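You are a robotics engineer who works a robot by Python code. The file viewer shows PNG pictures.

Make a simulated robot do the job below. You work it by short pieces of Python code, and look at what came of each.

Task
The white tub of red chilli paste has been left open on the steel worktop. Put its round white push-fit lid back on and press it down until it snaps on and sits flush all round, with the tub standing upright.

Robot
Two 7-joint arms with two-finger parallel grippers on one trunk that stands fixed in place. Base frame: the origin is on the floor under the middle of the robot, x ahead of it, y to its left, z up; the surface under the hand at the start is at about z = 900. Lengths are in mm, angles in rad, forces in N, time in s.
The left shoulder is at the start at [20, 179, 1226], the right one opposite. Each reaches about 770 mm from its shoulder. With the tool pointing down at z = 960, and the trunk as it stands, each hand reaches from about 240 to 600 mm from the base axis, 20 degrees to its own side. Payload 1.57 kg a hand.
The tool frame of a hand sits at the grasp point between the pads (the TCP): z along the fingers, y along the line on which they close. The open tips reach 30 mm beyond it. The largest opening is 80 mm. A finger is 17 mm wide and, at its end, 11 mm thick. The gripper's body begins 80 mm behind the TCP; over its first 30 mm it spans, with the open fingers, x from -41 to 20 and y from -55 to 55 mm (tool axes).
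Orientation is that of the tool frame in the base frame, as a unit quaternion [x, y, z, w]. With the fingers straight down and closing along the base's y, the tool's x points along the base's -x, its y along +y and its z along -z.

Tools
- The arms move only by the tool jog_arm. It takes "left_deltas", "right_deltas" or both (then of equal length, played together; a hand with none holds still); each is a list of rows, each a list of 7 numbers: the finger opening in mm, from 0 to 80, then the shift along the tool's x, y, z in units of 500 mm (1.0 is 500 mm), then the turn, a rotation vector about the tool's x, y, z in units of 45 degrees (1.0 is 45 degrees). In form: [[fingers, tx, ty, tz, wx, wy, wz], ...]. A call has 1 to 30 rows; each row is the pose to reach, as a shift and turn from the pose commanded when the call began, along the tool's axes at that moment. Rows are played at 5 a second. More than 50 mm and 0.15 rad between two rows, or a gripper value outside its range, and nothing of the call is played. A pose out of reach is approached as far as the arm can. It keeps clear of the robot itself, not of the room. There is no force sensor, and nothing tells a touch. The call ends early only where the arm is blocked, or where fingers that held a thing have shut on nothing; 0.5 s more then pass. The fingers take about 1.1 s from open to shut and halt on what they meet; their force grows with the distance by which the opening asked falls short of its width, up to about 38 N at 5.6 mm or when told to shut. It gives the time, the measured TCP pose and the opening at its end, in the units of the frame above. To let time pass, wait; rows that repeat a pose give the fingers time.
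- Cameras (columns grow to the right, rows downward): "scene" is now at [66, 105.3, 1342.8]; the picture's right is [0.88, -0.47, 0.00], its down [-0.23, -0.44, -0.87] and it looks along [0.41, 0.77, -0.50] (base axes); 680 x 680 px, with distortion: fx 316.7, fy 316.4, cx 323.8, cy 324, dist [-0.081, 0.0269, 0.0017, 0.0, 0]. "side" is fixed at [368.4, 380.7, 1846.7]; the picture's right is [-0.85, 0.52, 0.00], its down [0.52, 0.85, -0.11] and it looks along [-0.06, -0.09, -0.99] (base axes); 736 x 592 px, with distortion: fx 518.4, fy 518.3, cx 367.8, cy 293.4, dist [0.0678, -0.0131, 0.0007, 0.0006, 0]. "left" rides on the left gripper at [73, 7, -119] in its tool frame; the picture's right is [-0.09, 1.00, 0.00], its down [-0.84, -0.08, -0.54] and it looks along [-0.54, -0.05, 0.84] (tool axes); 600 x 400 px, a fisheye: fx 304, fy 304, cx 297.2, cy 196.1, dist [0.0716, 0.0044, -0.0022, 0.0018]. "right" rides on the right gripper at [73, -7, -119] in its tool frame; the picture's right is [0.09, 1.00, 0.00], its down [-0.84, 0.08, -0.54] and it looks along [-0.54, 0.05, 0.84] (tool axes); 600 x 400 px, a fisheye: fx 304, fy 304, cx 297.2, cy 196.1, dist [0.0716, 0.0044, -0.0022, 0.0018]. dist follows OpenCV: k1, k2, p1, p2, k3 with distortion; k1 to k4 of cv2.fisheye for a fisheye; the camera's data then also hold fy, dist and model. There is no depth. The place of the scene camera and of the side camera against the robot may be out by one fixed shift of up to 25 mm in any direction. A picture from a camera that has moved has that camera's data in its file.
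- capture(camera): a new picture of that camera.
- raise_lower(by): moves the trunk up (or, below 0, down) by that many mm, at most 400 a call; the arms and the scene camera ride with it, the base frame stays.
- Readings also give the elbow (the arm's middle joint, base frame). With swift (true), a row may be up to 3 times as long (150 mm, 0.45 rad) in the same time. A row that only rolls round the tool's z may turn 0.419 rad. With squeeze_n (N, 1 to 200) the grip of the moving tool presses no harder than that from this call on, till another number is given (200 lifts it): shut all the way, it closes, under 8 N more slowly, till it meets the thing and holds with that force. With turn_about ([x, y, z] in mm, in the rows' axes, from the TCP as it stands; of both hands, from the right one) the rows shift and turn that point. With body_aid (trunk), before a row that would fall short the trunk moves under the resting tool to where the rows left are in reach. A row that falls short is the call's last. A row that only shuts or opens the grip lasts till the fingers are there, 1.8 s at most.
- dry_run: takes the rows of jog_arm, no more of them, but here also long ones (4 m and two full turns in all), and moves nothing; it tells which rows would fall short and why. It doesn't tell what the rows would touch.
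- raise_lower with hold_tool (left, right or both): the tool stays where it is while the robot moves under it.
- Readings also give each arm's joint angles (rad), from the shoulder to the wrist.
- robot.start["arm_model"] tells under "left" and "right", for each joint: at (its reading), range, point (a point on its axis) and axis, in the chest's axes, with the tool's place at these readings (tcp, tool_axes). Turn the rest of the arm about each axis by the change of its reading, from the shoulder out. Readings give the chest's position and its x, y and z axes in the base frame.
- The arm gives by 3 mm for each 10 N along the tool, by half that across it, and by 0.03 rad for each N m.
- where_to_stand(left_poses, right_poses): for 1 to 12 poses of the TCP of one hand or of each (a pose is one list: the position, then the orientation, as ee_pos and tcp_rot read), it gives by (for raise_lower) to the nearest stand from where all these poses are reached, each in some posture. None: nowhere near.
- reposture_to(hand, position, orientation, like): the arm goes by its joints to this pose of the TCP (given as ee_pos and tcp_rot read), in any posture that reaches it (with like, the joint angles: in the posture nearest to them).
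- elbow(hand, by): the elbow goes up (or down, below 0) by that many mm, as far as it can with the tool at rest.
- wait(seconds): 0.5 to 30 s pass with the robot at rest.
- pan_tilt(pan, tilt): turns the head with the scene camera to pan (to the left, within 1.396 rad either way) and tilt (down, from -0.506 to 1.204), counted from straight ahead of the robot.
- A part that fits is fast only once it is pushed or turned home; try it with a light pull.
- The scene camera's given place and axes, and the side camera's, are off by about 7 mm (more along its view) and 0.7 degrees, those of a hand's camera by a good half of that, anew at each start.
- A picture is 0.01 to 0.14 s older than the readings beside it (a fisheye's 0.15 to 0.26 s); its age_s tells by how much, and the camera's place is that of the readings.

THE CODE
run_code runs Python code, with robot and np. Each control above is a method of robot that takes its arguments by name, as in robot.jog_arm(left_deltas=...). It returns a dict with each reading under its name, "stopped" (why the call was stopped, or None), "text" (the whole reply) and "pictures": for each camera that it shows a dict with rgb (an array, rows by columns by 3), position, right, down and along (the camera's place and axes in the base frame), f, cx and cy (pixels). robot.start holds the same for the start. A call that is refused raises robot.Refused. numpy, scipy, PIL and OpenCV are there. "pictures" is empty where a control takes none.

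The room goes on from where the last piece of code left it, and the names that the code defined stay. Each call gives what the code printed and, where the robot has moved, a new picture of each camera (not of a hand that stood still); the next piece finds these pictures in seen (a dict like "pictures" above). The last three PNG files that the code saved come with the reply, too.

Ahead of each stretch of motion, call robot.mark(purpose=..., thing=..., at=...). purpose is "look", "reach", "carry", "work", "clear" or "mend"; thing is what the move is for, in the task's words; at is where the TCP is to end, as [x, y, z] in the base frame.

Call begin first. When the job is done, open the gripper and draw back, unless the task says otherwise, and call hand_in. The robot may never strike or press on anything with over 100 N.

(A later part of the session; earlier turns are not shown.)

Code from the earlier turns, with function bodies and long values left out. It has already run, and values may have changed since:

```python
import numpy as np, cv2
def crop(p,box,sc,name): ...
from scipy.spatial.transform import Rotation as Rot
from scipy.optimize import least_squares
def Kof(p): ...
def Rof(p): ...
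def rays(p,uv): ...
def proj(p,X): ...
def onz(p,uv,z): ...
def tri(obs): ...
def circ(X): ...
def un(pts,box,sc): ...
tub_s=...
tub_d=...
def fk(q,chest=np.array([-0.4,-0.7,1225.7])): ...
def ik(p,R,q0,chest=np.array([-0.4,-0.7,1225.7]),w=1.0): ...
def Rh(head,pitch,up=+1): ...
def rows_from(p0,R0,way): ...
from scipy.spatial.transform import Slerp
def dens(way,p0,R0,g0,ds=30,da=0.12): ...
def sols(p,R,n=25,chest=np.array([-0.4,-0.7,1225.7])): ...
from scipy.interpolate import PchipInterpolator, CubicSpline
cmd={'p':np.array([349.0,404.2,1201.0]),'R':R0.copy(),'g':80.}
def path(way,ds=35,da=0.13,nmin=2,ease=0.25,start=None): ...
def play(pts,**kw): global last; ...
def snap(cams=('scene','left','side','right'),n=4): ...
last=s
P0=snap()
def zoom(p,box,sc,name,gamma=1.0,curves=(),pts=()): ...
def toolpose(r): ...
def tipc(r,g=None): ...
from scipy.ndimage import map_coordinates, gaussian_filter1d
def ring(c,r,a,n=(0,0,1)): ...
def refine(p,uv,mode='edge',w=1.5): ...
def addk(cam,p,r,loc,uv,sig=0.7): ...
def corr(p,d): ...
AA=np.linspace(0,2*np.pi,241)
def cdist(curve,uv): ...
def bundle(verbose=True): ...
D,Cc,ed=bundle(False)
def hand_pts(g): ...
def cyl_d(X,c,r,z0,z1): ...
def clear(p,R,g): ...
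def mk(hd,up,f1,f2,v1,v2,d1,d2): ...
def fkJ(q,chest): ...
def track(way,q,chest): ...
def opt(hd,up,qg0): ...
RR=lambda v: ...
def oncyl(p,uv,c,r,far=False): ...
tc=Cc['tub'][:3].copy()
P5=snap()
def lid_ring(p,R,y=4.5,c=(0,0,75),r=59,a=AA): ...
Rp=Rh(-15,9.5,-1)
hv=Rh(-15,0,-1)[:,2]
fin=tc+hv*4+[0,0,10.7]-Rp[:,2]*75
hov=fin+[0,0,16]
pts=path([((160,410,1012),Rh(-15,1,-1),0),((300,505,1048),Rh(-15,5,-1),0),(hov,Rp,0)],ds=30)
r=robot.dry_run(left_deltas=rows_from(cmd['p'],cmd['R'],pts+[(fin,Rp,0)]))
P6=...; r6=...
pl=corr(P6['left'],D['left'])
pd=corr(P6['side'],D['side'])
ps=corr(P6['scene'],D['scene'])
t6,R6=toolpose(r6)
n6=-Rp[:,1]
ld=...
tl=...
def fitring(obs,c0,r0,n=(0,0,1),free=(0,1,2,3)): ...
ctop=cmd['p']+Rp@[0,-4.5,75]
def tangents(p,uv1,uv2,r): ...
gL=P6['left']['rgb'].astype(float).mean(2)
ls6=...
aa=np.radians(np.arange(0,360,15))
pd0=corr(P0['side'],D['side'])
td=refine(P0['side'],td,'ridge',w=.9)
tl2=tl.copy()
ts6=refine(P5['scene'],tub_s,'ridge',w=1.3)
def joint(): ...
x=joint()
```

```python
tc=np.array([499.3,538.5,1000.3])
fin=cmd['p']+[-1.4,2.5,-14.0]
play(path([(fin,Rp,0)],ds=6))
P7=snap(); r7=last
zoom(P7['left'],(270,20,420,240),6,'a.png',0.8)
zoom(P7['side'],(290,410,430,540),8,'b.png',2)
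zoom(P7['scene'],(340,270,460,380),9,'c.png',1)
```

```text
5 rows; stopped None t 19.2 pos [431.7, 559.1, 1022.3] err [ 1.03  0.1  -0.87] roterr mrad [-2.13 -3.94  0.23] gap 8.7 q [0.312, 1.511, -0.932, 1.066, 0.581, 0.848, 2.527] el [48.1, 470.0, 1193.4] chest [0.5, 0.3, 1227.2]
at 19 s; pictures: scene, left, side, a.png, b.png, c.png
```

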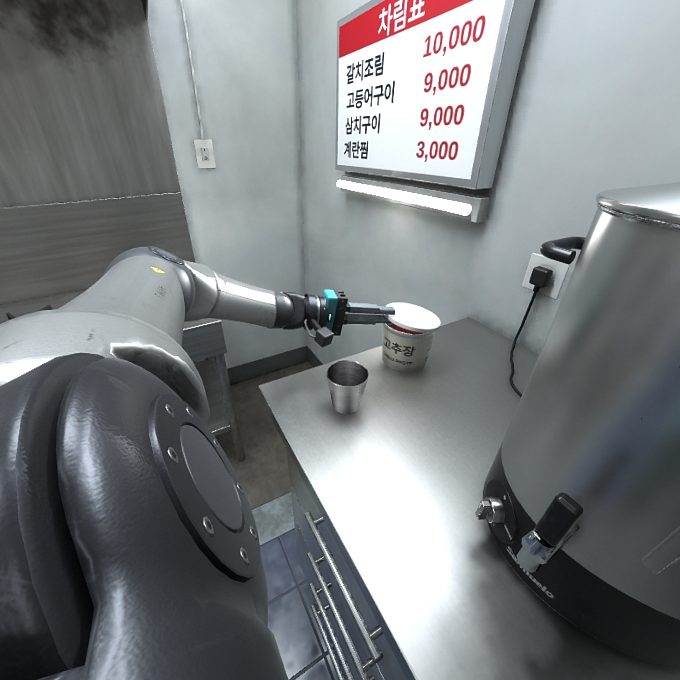

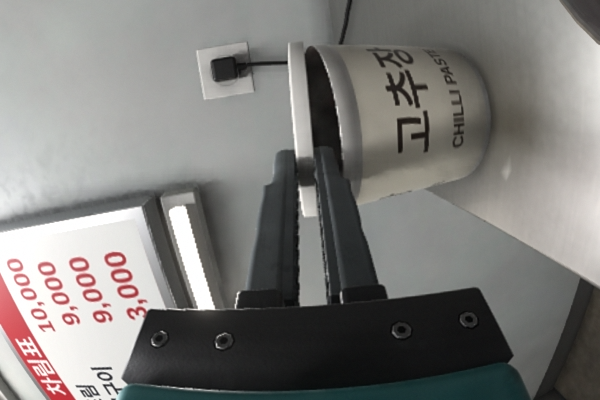

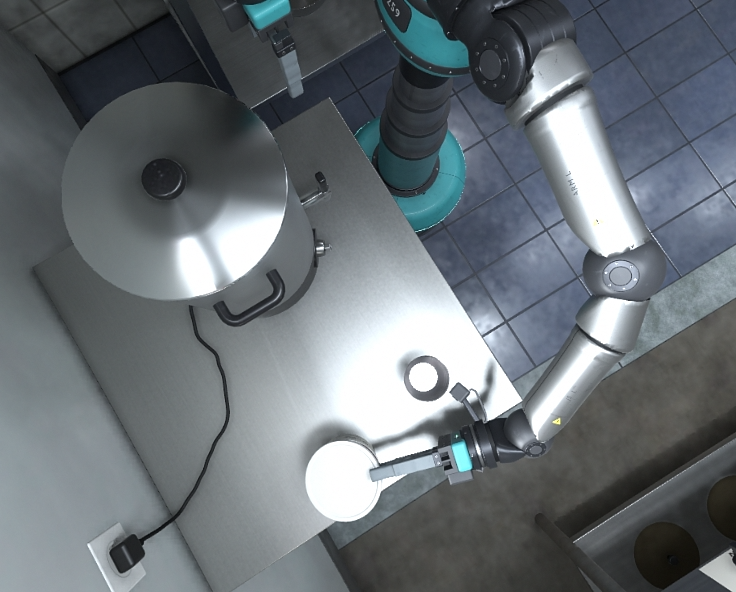

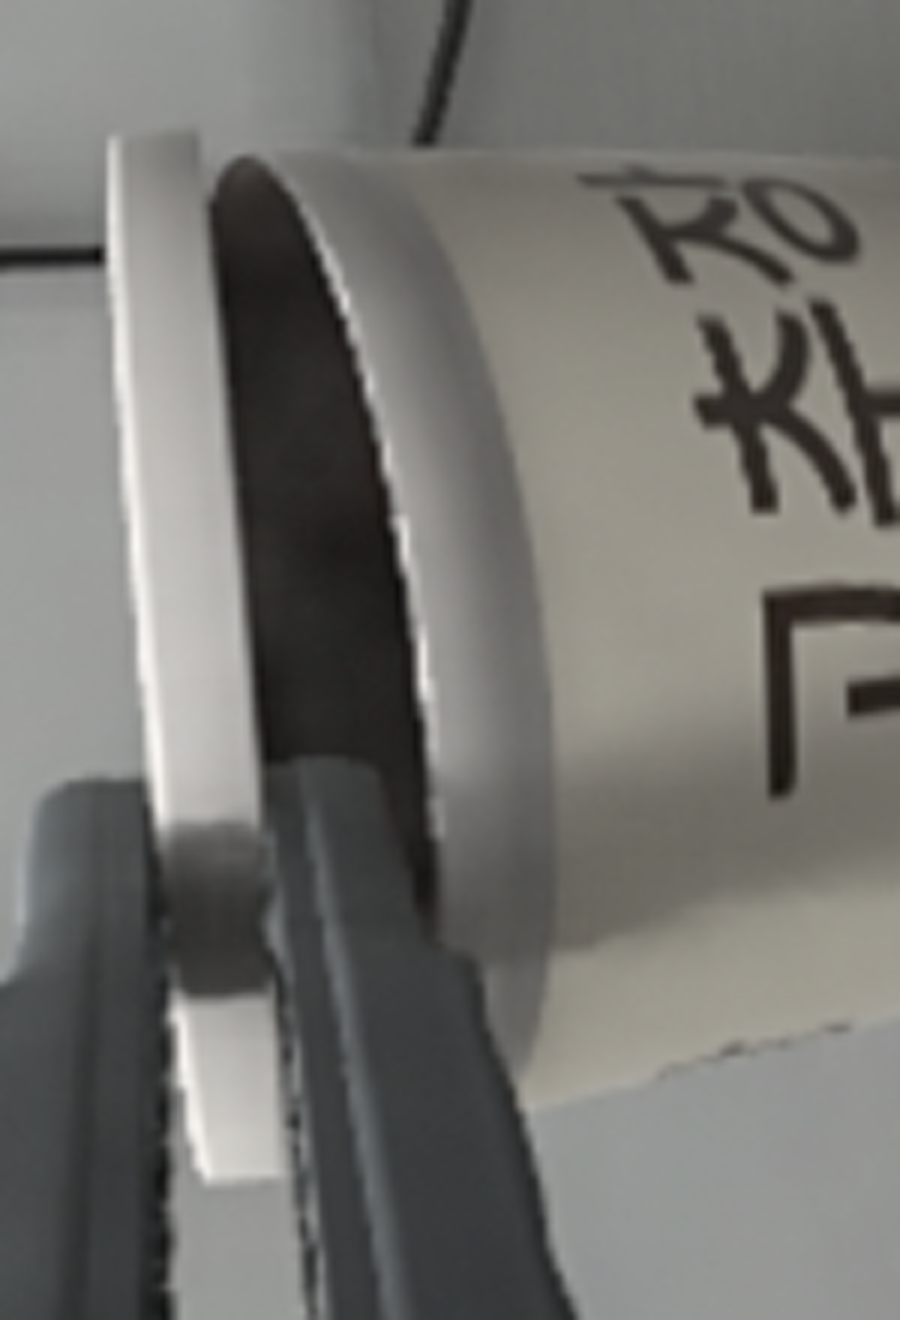

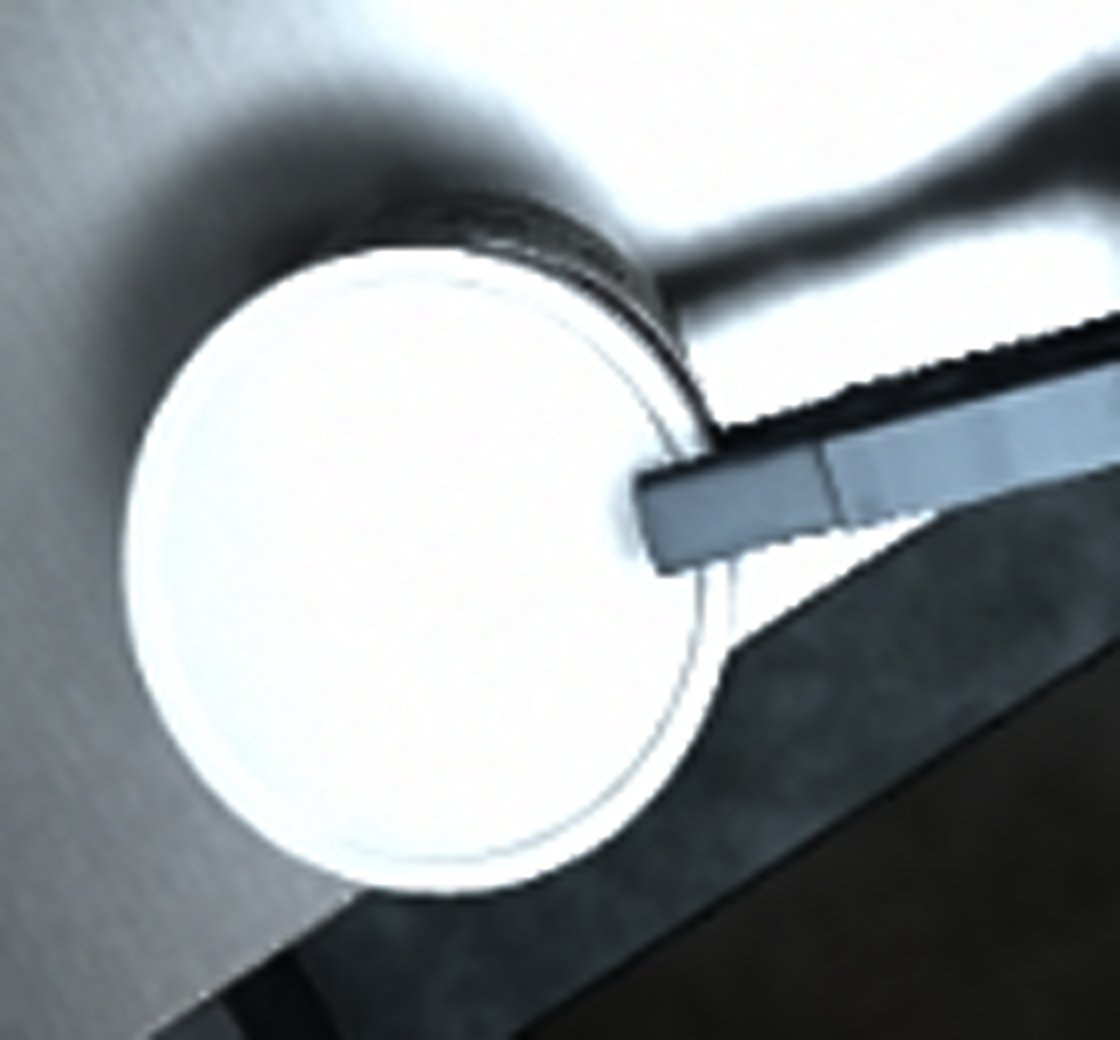

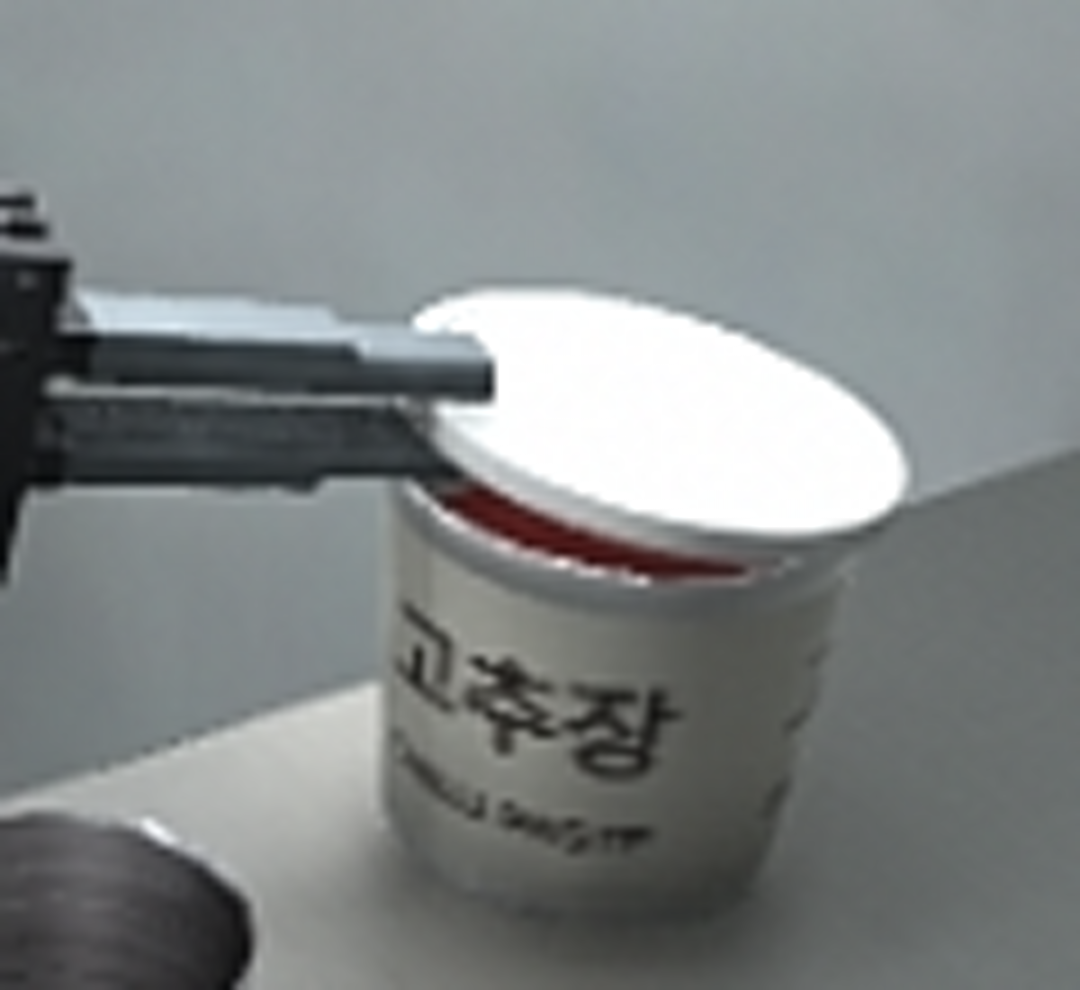

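```python
pd=corr(P7['side'],D['side']); ctop=cmd['p']+Rp@[0,-4.5,75]
ld7=refine(P7['side'],un([(122,570),(140,455),(195,355),(275,285),(360,252),(440,247),(540,275),(625,340),(720,680),(670,780),(590,855),(500,890),(410,894),(300,862),(200,780),(143,675)],(290,410),8),w=1)
f7,_=fitring([(pd,ld7)],ctop,59,n6,(0,1,3)); rel=f7[:3]-9*n6-tc; print('bottom centre rel',rel,'along',rel@hv,'lat',rel@Rp[:,0])
if abs(rel@Rp[:,0])<1.5 and 1.5<rel@hv<5:
    a=cmd['p']-hv*(rel@hv-0.3)
    play([(cmd['p']*.5+a*.5,Rp,0),(a,Rp,0)])
    b=a-Rp[:,2]*24
    robot.mark(purpose='clear',thing='round white push-fit lid',at=[float(v) for v in b])
    play([(a,Rp,14)]+path([(b,Rp,14)],ds=4,start={'p':a,'R':Rp,'g':14}))
    P8=snap(); r8=last
    zoom(P8['left'],(270,10,420,230),6,'a.png',0.8)
    zoom(P8['side'],(290,410,430,540),8,'b.png',2)
    zoom(P8['scene'],(340,270,460,380),9,'c.png',1)
```

```text
bottom centre rel [ 2.66 -0.81  6.05] along 2.776334941826464 lat 0.09111928678317788
2 rows; stopped None t 19.8 pos [429.7, 559.9, 1023.9] err [1.43 0.26 0.73] roterr mrad [-2.03 -1.94 -1.72] gap 8.7 q [0.305, 1.518, -0.934, 1.066, 0.59, 0.855, 2.524] el [49.0, 469.2, 1198.2] chest [0.5, 0.2, 1227.2]
10 rows; stopped None t 22.3 pos [405.0, 567.1, 1027.5] err [-0.41  1.33  0.37] roterr mrad [-0.32 -4.17 -1.91] gap 13.5 q [0.236, 1.597, -0.988, 1.119, 0.737, 0.922, 2.443] el [40.3, 470.7, 1214.8] chest [0.5, 0.2, 1227.2]
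at 22 s; pictures: scene, left, side, a.png, b.png, c.png
```

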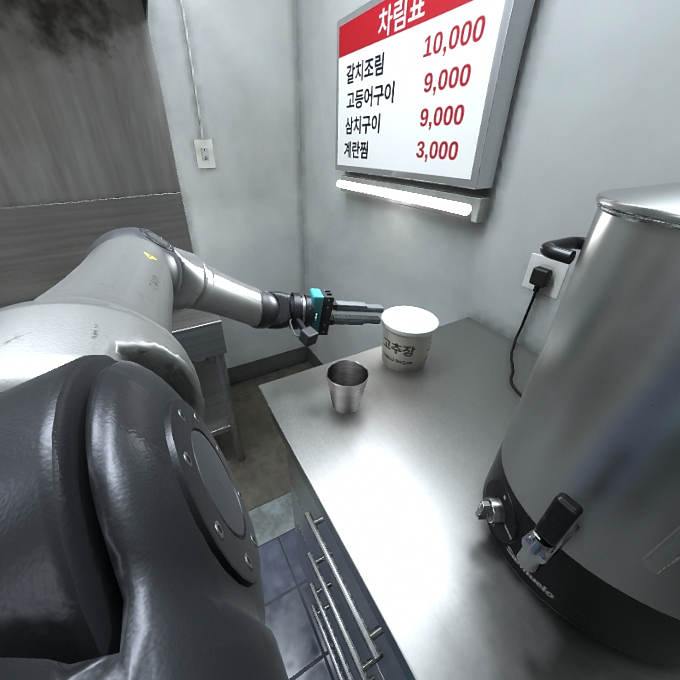

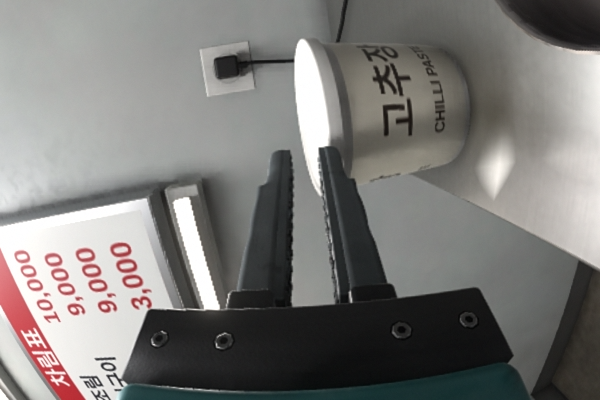

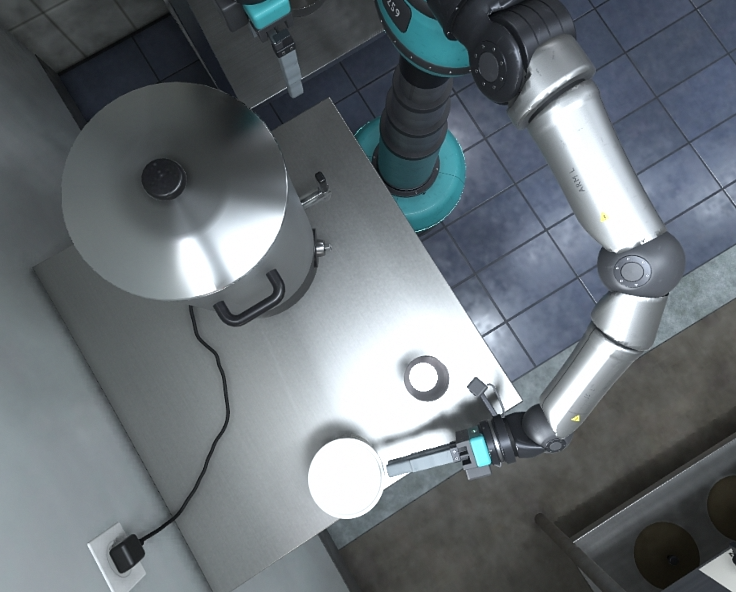

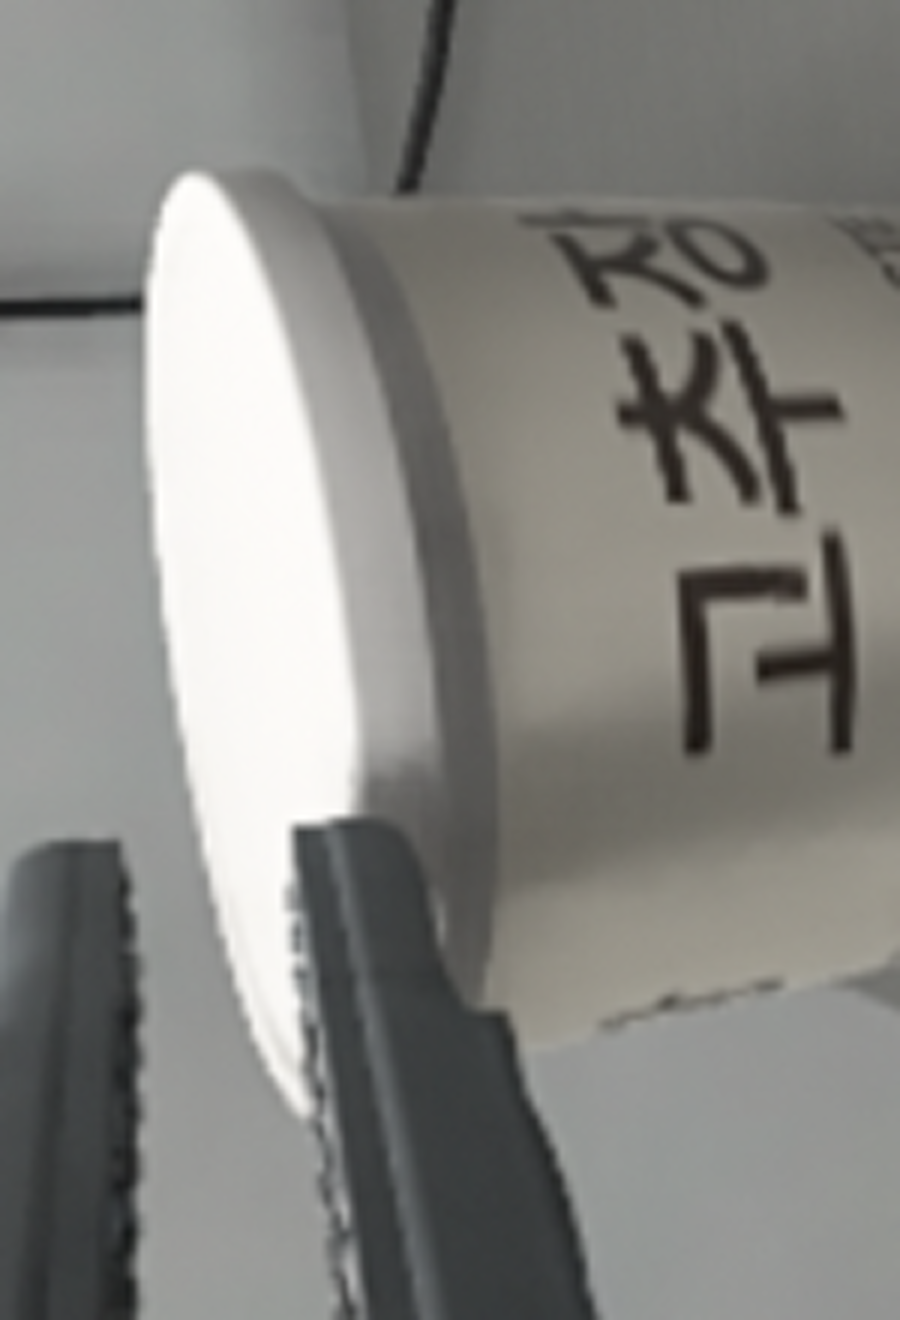

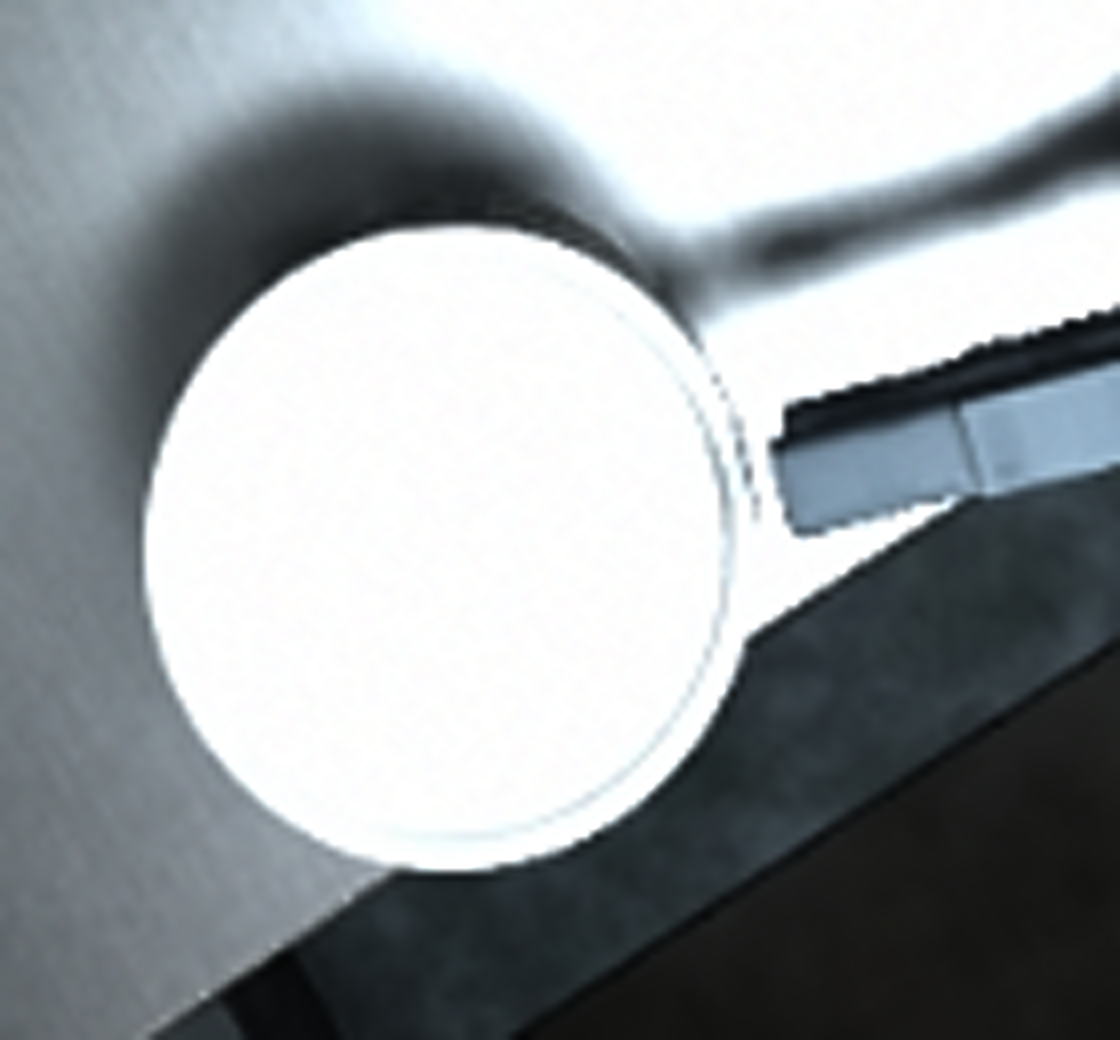

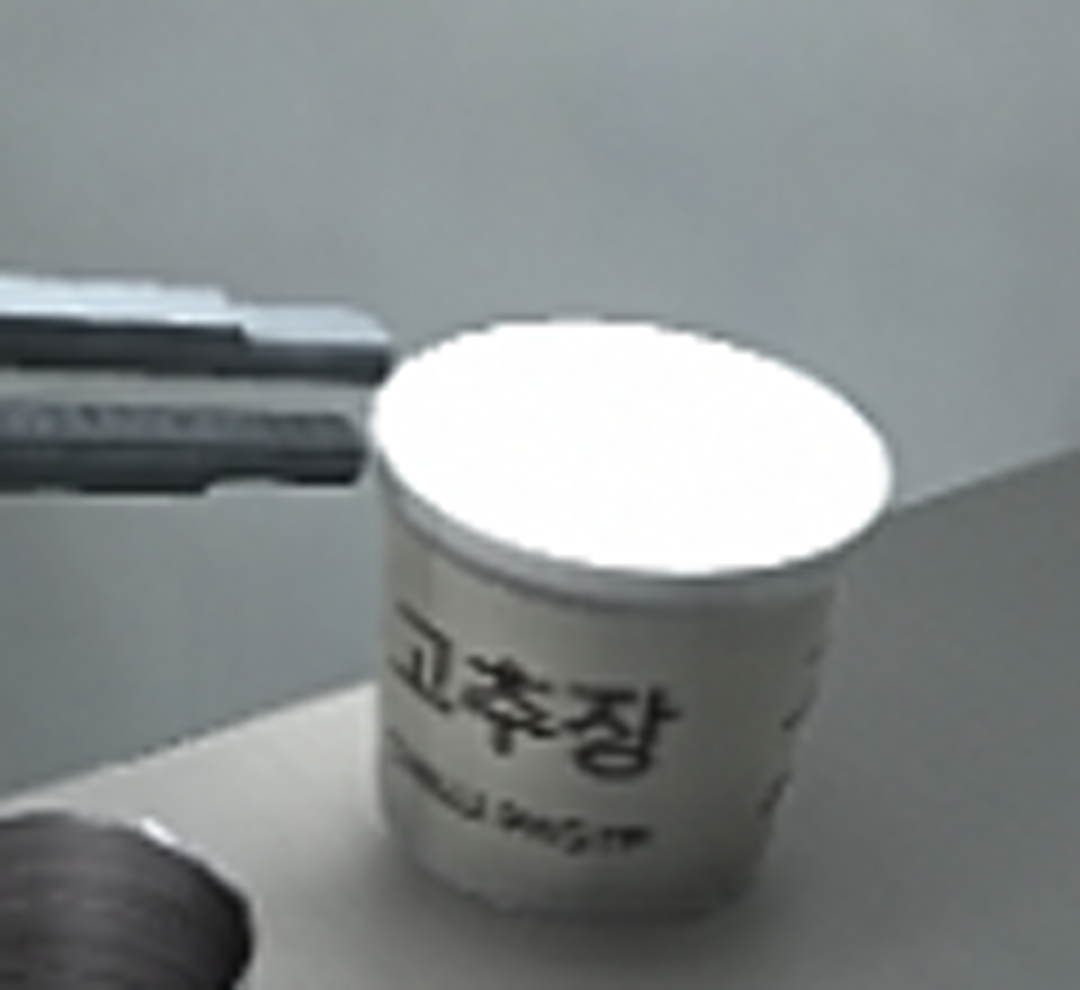

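```python
dl=x[8:14]*[1,1,1,.01,.01,.01]
def L_(P_): return corr(corr(P_['left'],D['left']),dl)
def rowedge(p,uv,w=2.0,sign=0,ch=None):
    g=p['rgb'].astype(float); g=g.mean(2) if ch is None else g@np.array(ch,float); out=[]
    for u,v in uv:
        ss=np.arange(-w-2,w+2.01,.1); prof=np.mean([map_coordinates(g,[v+k+0*ss,u+ss],order=3) for k in(-1,0,1)],0)
        d=gaussian_filter1d(prof,5,order=1); d=np.abs(d) if sign==0 else d*sign; d[np.abs(ss)>w]=-1e9; out.append((u+ss[d.argmax()],v))
    return np.array(out)
# reference: rim and label edge with the lid off
p6=L_(P6)
lab6=rowedge(P6['left'],un([(600,340),(645,460),(675,580),(692,700),(700,820),(697,940)],(270,20),6),ch=[1,0,-1])
print('rim',oncyl(p6,tl2[7:13],tc,54.8)[:,2],'label',oncyl(p6,lab6,tc,54.9)[:,2])
p8=L_(P8)
lab8=rowedge(P8['left'],un([(385,290),(425,390),(460,500),(483,620),(495,740),(496,860)],(270,10),6),sign=1)
bot8=rowedge(P8['left'],un([(348,290),(380,390),(408,500),(428,620),(439,740),(441,800)],(270,10),6),sign=-1)
top8=rowedge(P8['left'],un([(268,290),(300,390),(326,500),(346,620),(357,740),(358,800)],(270,10),6),sign=-1)
print('label',oncyl(p8,lab8,tc,54.9)[:,2],'skirt bottom',oncyl(p8,bot8,tc,59.2)[:,2],'top',oncyl(p8,top8,tc,59.2)[:,2])
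far8=rowedge(P8['left'],un([(152,230),(145,370),(151,490),(165,630),(188,780),(215,910),(250,1030)],(270,10),6),sign=1)
ld8=refine(P8['side'],un([(143,545),(160,440),(215,335),(295,263),(380,230),(460,224),(560,250),(640,300),(730,670),(690,760),(610,835),(520,868),(430,872),(320,840),(220,760),(163,650)],(290,410),8),w=1)
ls8=refine(P8['scene'],un([(400,368),(470,333),(560,320),(650,327),(750,353),(840,402),(890,470),(865,530),(790,565),(690,574),(580,560),(480,522),(400,468)],(340,270),9),w=.8)
def fittilt(obs,c0):
    def f(y):
        return np.concatenate([cdist(proj(p,ring(y[:3],59.2+y[5+i],AA,(y[3],y[4],1))),uv) for i,(p,uv) in enumerate(obs)]+[y[5:]*.5])
    r=least_squares(f,np.r_[c0,0,0,np.zeros(len(obs))],loss='soft_l1',f_scale=.5); print('centre',r.x[:3],'tilt deg',np.degrees(r.x[3:5]),'dr',r.x[5:],'rms',r.fun.std().round(2)); return r.x
fittilt([(p8,np.r_[top8,far8]),(corr(P8['side'],D['side']),ld8)],tc+[0,0,6])
fittilt([(corr(P8['scene'],D['scene']),ls8-x[18:20]),(corr(P8['side'],D['side']),ld8)],tc+[0,0,6])
# tub shift in scene
def shift(a,b,box):
    A=a['rgb'][box[1]:box[3],box[0]:box[2]].mean(2).astype(np.float32);B=b['rgb'][box[1]:box[3],box[0]:box[2]].mean(2).astype(np.float32)
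    W=np.eye(2,3,dtype=np.float32); cv2.findTransformECC(A,B,W,cv2.MOTION_TRANSLATION,(3,100,1e-6),None,1); return W[:,2]
print(shift(P7['scene'],P8['scene'],(382,338,424,368)))
```

```text
rim [1000.77 1000.62 1000.58 1000.83 1000.03 1000.46] label [990.54 989.99 989.94 990.02 990.05 989.83]
label [989.75 989.66 989.68 989.77 989.75 989.89] skirt bottom [996.62 996.85 996.82 997.06 996.93 996.2 ] top [1004.66 1004.8  1004.87 1004.95 1005.15 1006.04]
centre [ 498.1   538.09 1006.16] tilt deg [-0.49 -0.17] dr [ 1.32 -0.09] rms 0.34
centre [ 498.2   538.28 1005.65] tilt deg [-0.11 -0.15] dr [-0.13 -0.02] rms 0.09
[-0.18  0.06]
at 22 s; pictures: none, as the robot has not moved
```

```python
lt=np.array([498.4,538.3,1005.7])
qn=np.array(last['left_joint angles']); ch=np.array(last['chest position'])
cp=np.array([0,8.5,29.7])  # contact point on the lower fingertip
opts={}
for hd,pt in ((10,70),(25,72),(37,74),(25,65)):
    R=Rh(hd,pt,-1); touch=lt-R@cp
    sl=Slerp([0,1],Rot.from_matrix([cmd['R'],R])); 
    R1=sl(.2).as_matrix();R2=sl(.7).as_matrix()
    w=[(np.array([438,556,1040])-R1@[0,0,30],R1,0),(np.array([480,543,1038])-R2@[0,0,30],R2,0),(touch+[0,0,8],R,0)]
    pts=[(p,R_,0) for p,R_,g in path(w,ds=25,da=.13)]
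    r=robot.dry_run(left_deltas=rows_from(cmd['p'],cmd['R'],pts+[(touch-[0,0,20],R,0)])); opts[hd,pt]=(pts,touch,R)
    Qt=track(pts,qn,ch)
    print(hd,pt,len(pts),r['text'],Qt[-1],np.abs(np.diff(Qt,axis=0)).max(),[round(cyl_d(p+hand_pts(10)@R_.T,lt,60,900,1006)) for p,R_,g in pts])
```

```text
10 70 11 left hand would fall short: row 8, 9, 10, 11, 12 (row 8: joint 2, 7 at its end (1 is at the shoulder); short by 14.0 mm and 0.14 rad; another posture of the arm reaches the last pose; with body_aid the robot looks for a place from which the rows are in reach) [-1.15  2.57 -1.02  1.05  1.26  1.03  3.  ] 0.25392814204164155 [12, 17, 21, 21, 22, 22, 22, 20, 13, 8, 5]
25 72 12 left hand would fall short: row 8, 9, 10, 11, 12, 13 (row 8: joint 2, 7 at its end (1 is at the shoulder); short by 11.0 mm and 0.122 rad; another posture of the arm reaches the last pose; with body_aid the robot looks for a place from which the rows are in reach) [-1.15  2.57 -1.05  1.19  1.29  0.97  3.  ] 0.2510025265103829 [11, 16, 21, 21, 21, 22, 22, 22, 19, 13, 8, 5]
37 74 13 left hand would fall short: row 8, 9, 10, 11, 12, 13, 14 (row 8: joint 2, 7 at its end (1 is at the shoulder); short by 8.0 mm and 0.07 rad; another posture of the arm reaches the last pose; with body_aid the robot looks for a place from which the rows are in reach) [-1.15  2.57 -1.08  1.25  1.31  0.95  3.  ] 0.2475895941989113 [11, 15, 21, 21, 21, 21, 22, 22, 22, 18, 12, 8, 5]
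25 65 12 left hand would fall short: row 9, 10, 11, 12, 13 (row 9: joint 2, 7 at its end (1 is at the shoulder); short by 13.0 mm and 0.14 rad; another posture of the arm reaches the last pose; with body_aid the robot looks for a place from which the rows are in reach) [-1.11  2.57 -0.94  1.35  1.33  0.81  3.  ] 0.24744225306739986 [11, 16, 21, 21, 21, 21, 21, 21, 18, 12, 7, 4]
at 22 s; pictures: scene, side
```

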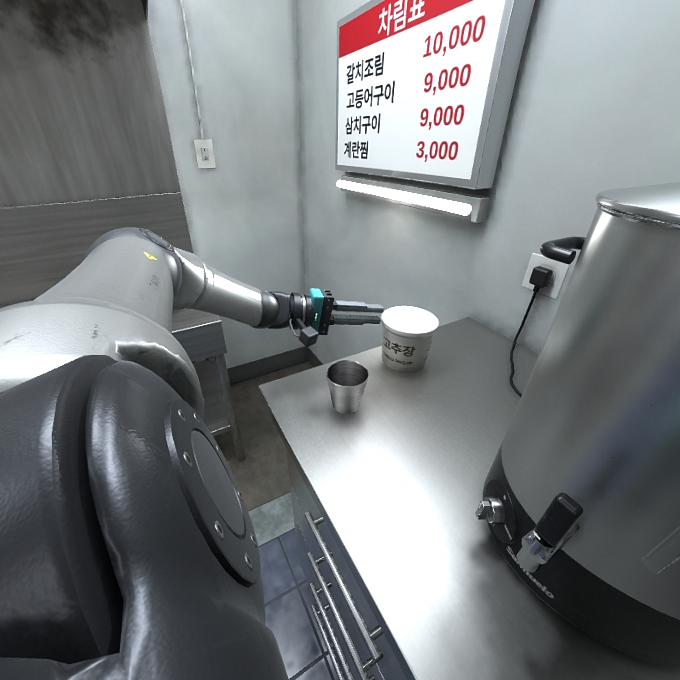

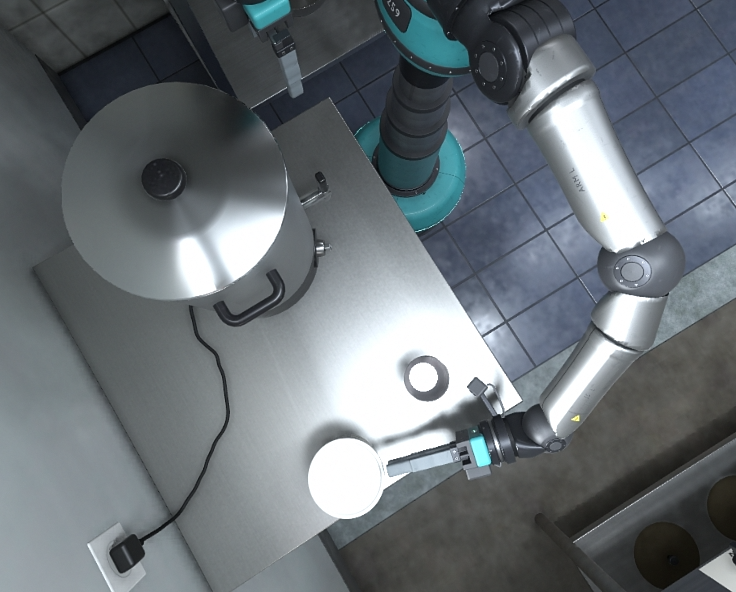

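```python
def optq(qg,N=14):
    def f(x):
        Q=np.vstack([qn,x.reshape(-1,7),qg]); res=[np.diff(Q,axis=0).ravel()*10,np.diff(Q,2,axis=0).ravel()*20]
        for i,q in enumerate(Q[1:-1]):
            t,T,_,pp=fkJ(q,ch); u=(i+1)/(N-1)
            res.append((t+30*T[:,2]-tipf(u))*.5)
        return np.concatenate(res)
    r=least_squares(f,np.linspace(qn,qg,N)[1:-1].ravel(),max_nfev=40)
    return np.vstack([qn,r.x.reshape(-1,7),qg])
tip0=cmd['p']+30*cmd['R'][:,2]
plans={}
for hd,pt,roll in ((30,70,0),(45,70,0),(30,70,-90),(55,68,0)):
    R=Rh(hd,pt,-1)@Rot.from_euler('z',roll,degrees=True).as_matrix()
    cpt=cp if roll==0 else np.array([8.5,0,30]); touch=lt-R@cpt; end=touch+[0,0,8]; tip1=end+30*R[:,2]
    tipf=PchipInterpolator([0,.2,.7,1],[tip0,(440,555,1038),(485,540,1035),tip1])
    qg,e=ik(end,R,np.array([0.3,1.6,-.6,1.1,1.1,-1.3,2.2+np.radians(roll)]),ch)
    Q=optq(qg); w=[]
    for i,q in enumerate(Q[1:-1]):
        T=Rot.from_matrix(fkJ(q,ch)[1]).as_matrix(); w.append((tipf((i+1)/(len(Q)-1))-30*T[:,2],T,0))
    w.append((end,R,0))
    pts=[(p,R_,0) for p,R_,g in path(w,ds=25,da=.13)]
    r=robot.dry_run(left_deltas=rows_from(cmd['p'],cmd['R'],pts+[(touch-[0,0,20],R,0)])); plans[hd,pt,roll]=(pts,touch,R)
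    Qt=track(pts,qn,ch)
    print(hd,pt,roll,len(pts),r['text'],'\n',qg,Qt[-1],np.abs(np.diff(Qt,axis=0)).max(),[round(cyl_d(p+hand_pts(10)@R_.T,lt,60,900,1006)) for p,R_,g in pts],np.min([clear(*w) for w in pts],0))
    print([(round(np.degrees(np.arctan2(R_[1,2],R_[0,2]))),round(np.degrees(np.arcsin(-R_[2,2])))) for p,R_,g in pts])
```

```text
30 70 0 14 every row is in reach 
 [ 1.15  1.   -0.66  0.94  0.96 -1.53  1.84] [ 1.18  1.02 -0.72  0.94  0.99 -1.51  1.85] 0.2821428525631929 [11, 13, 17, 17, 17, 17, 17, 17, 17, 17, 14, 9, 6, 5] [100.56 153.41  50.57  14.56 144.06]
[(-14, 11), (-11, 15), (-6, 19), (0, 24), (6, 28), (11, 32), (16, 37), (21, 42), (24, 48), (27, 54), (29, 59), (30, 65), (30, 68), (30, 70)]
45 70 0 14 every row is in reach 
 [ 1.18  0.97 -0.69  0.94  0.86 -1.57  2.13] [ 1.22  1.   -0.8   0.94  0.93 -1.54  2.15] 0.2934964875410861 [11, 14, 17, 17, 17, 17, 17, 18, 18, 17, 14, 10, 7, 5] [101.45 154.2   51.91  14.56 135.53]
[(-14, 12), (-11, 16), (-5, 20), (1, 25), (7, 29), (13, 33), (19, 38), (24, 43), (28, 49), (32, 54), (36, 60), (40, 65), (43, 68), (45, 70)]
30 70 -90 24 every row is in reach 
 [ 0.97  0.55  0.4   1.09  0.   -1.81  2.99] [ 0.95  0.59  0.33  1.09  0.1  -1.81  3.  ] 0.27262168477642434 [11, 13, 17, 18, 18, 17, 17, 17, 17, 17, 17, 17, 17, 16, 15, 15, 13, 12, 10, 8, 6, 4, 3, 2] [100.81 154.67  52.08   9.89 109.94]
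[(-14, 12), (-12, 16), (-8, 22), (-2, 27), (5, 30), (12, 33), (20, 34), (27, 35), (32, 35), (37, 36), (41, 38), (44, 39), (47, 41), (48, 44), (50, 46), (51, 49), (51, 52), (50, 55), (49, 58), (46, 61), (43, 65), (37, 67), (33, 69), (30, 70)]
55 68 0 15 every row is in reach 
 [ 1.16  0.96 -0.69  0.98  0.79 -1.59  2.33] [ 1.22  0.99 -0.84  0.98  0.88 -1.55  2.37] 0.28388663914812007 [11, 14, 17, 17, 17, 18, 18, 18, 18, 18, 16, 13, 9, 6, 5] [101.45 154.5   52.31  14.49 131.61]
[(-14, 12), (-11, 15), (-6, 20), (0, 24), (6, 28), (12, 32), (18, 36), (23, 40), (28, 45), (32, 50), (37, 55), (42, 60), (48, 64), (53, 67), (55, 68)]
at 22 s; pictures: scene, side
```

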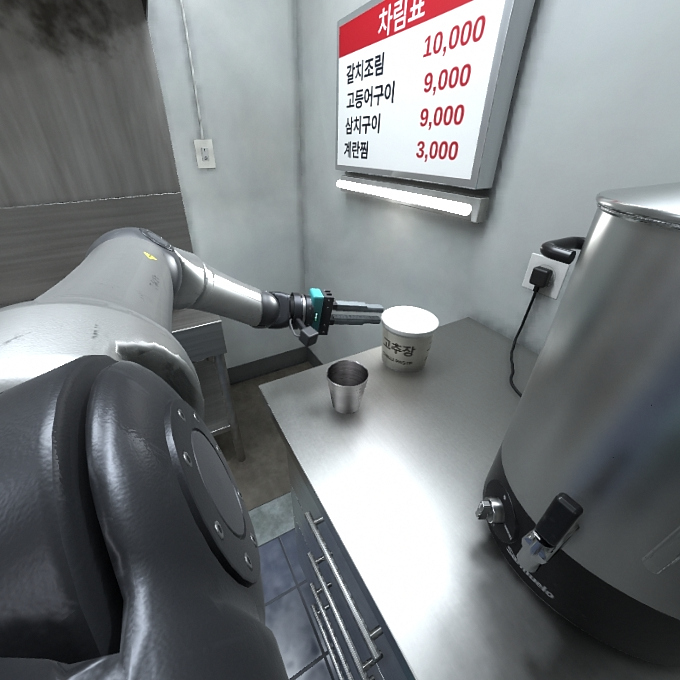

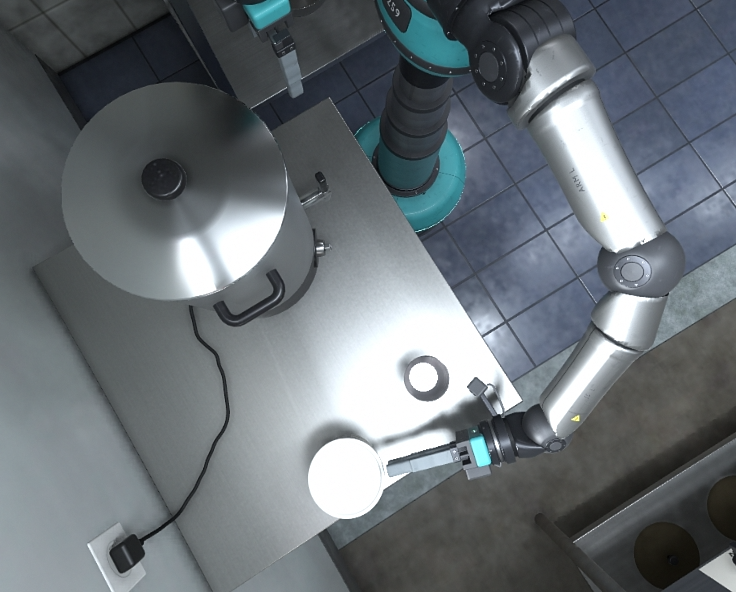

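```python
pts,touch,Rq=plans[30,70,0]
n=len(pts); pts=[(p+[0,0,7*np.sin(np.pi*(i+1)/n)],R_,0) for i,(p,R_,g) in enumerate(pts)]
r=robot.dry_run(left_deltas=rows_from(cmd['p'],cmd['R'],pts+[(touch-[0,0,20],Rq,0)])); print(r['text'],touch)
if r['text'].startswith('every'):
    robot.mark(purpose='reach',thing='round white push-fit lid',at=[float(v) for v in touch])
    play(pts); P9=snap(); r9=last
    zoom(P9['left'],(150,20,450,320),4,'a.png',1)
    zoom(P9['right'],(490,180,590,280),9,'b.png',1)
    zoom(P9['scene'],(340,270,460,380),9,'c.png',1)
```

```text
every row is in reach [ 496.52  537.21 1036.52]
14 rows; stopped None t 25.6 pos [497.4, 536.2, 1045.7] err [ 0.88 -1.01  1.18] roterr mrad [-2.43 -3.31 -2.59] gap 0.0 q [1.117, 0.967, -0.541, 0.942, 0.873, -1.562, 1.812] el [190.0, 409.2, 1169.2] chest [-0.3, -0.1, 1226.5]
at 26 s; pictures: scene, left, side, a.png, b.png, c.png
```

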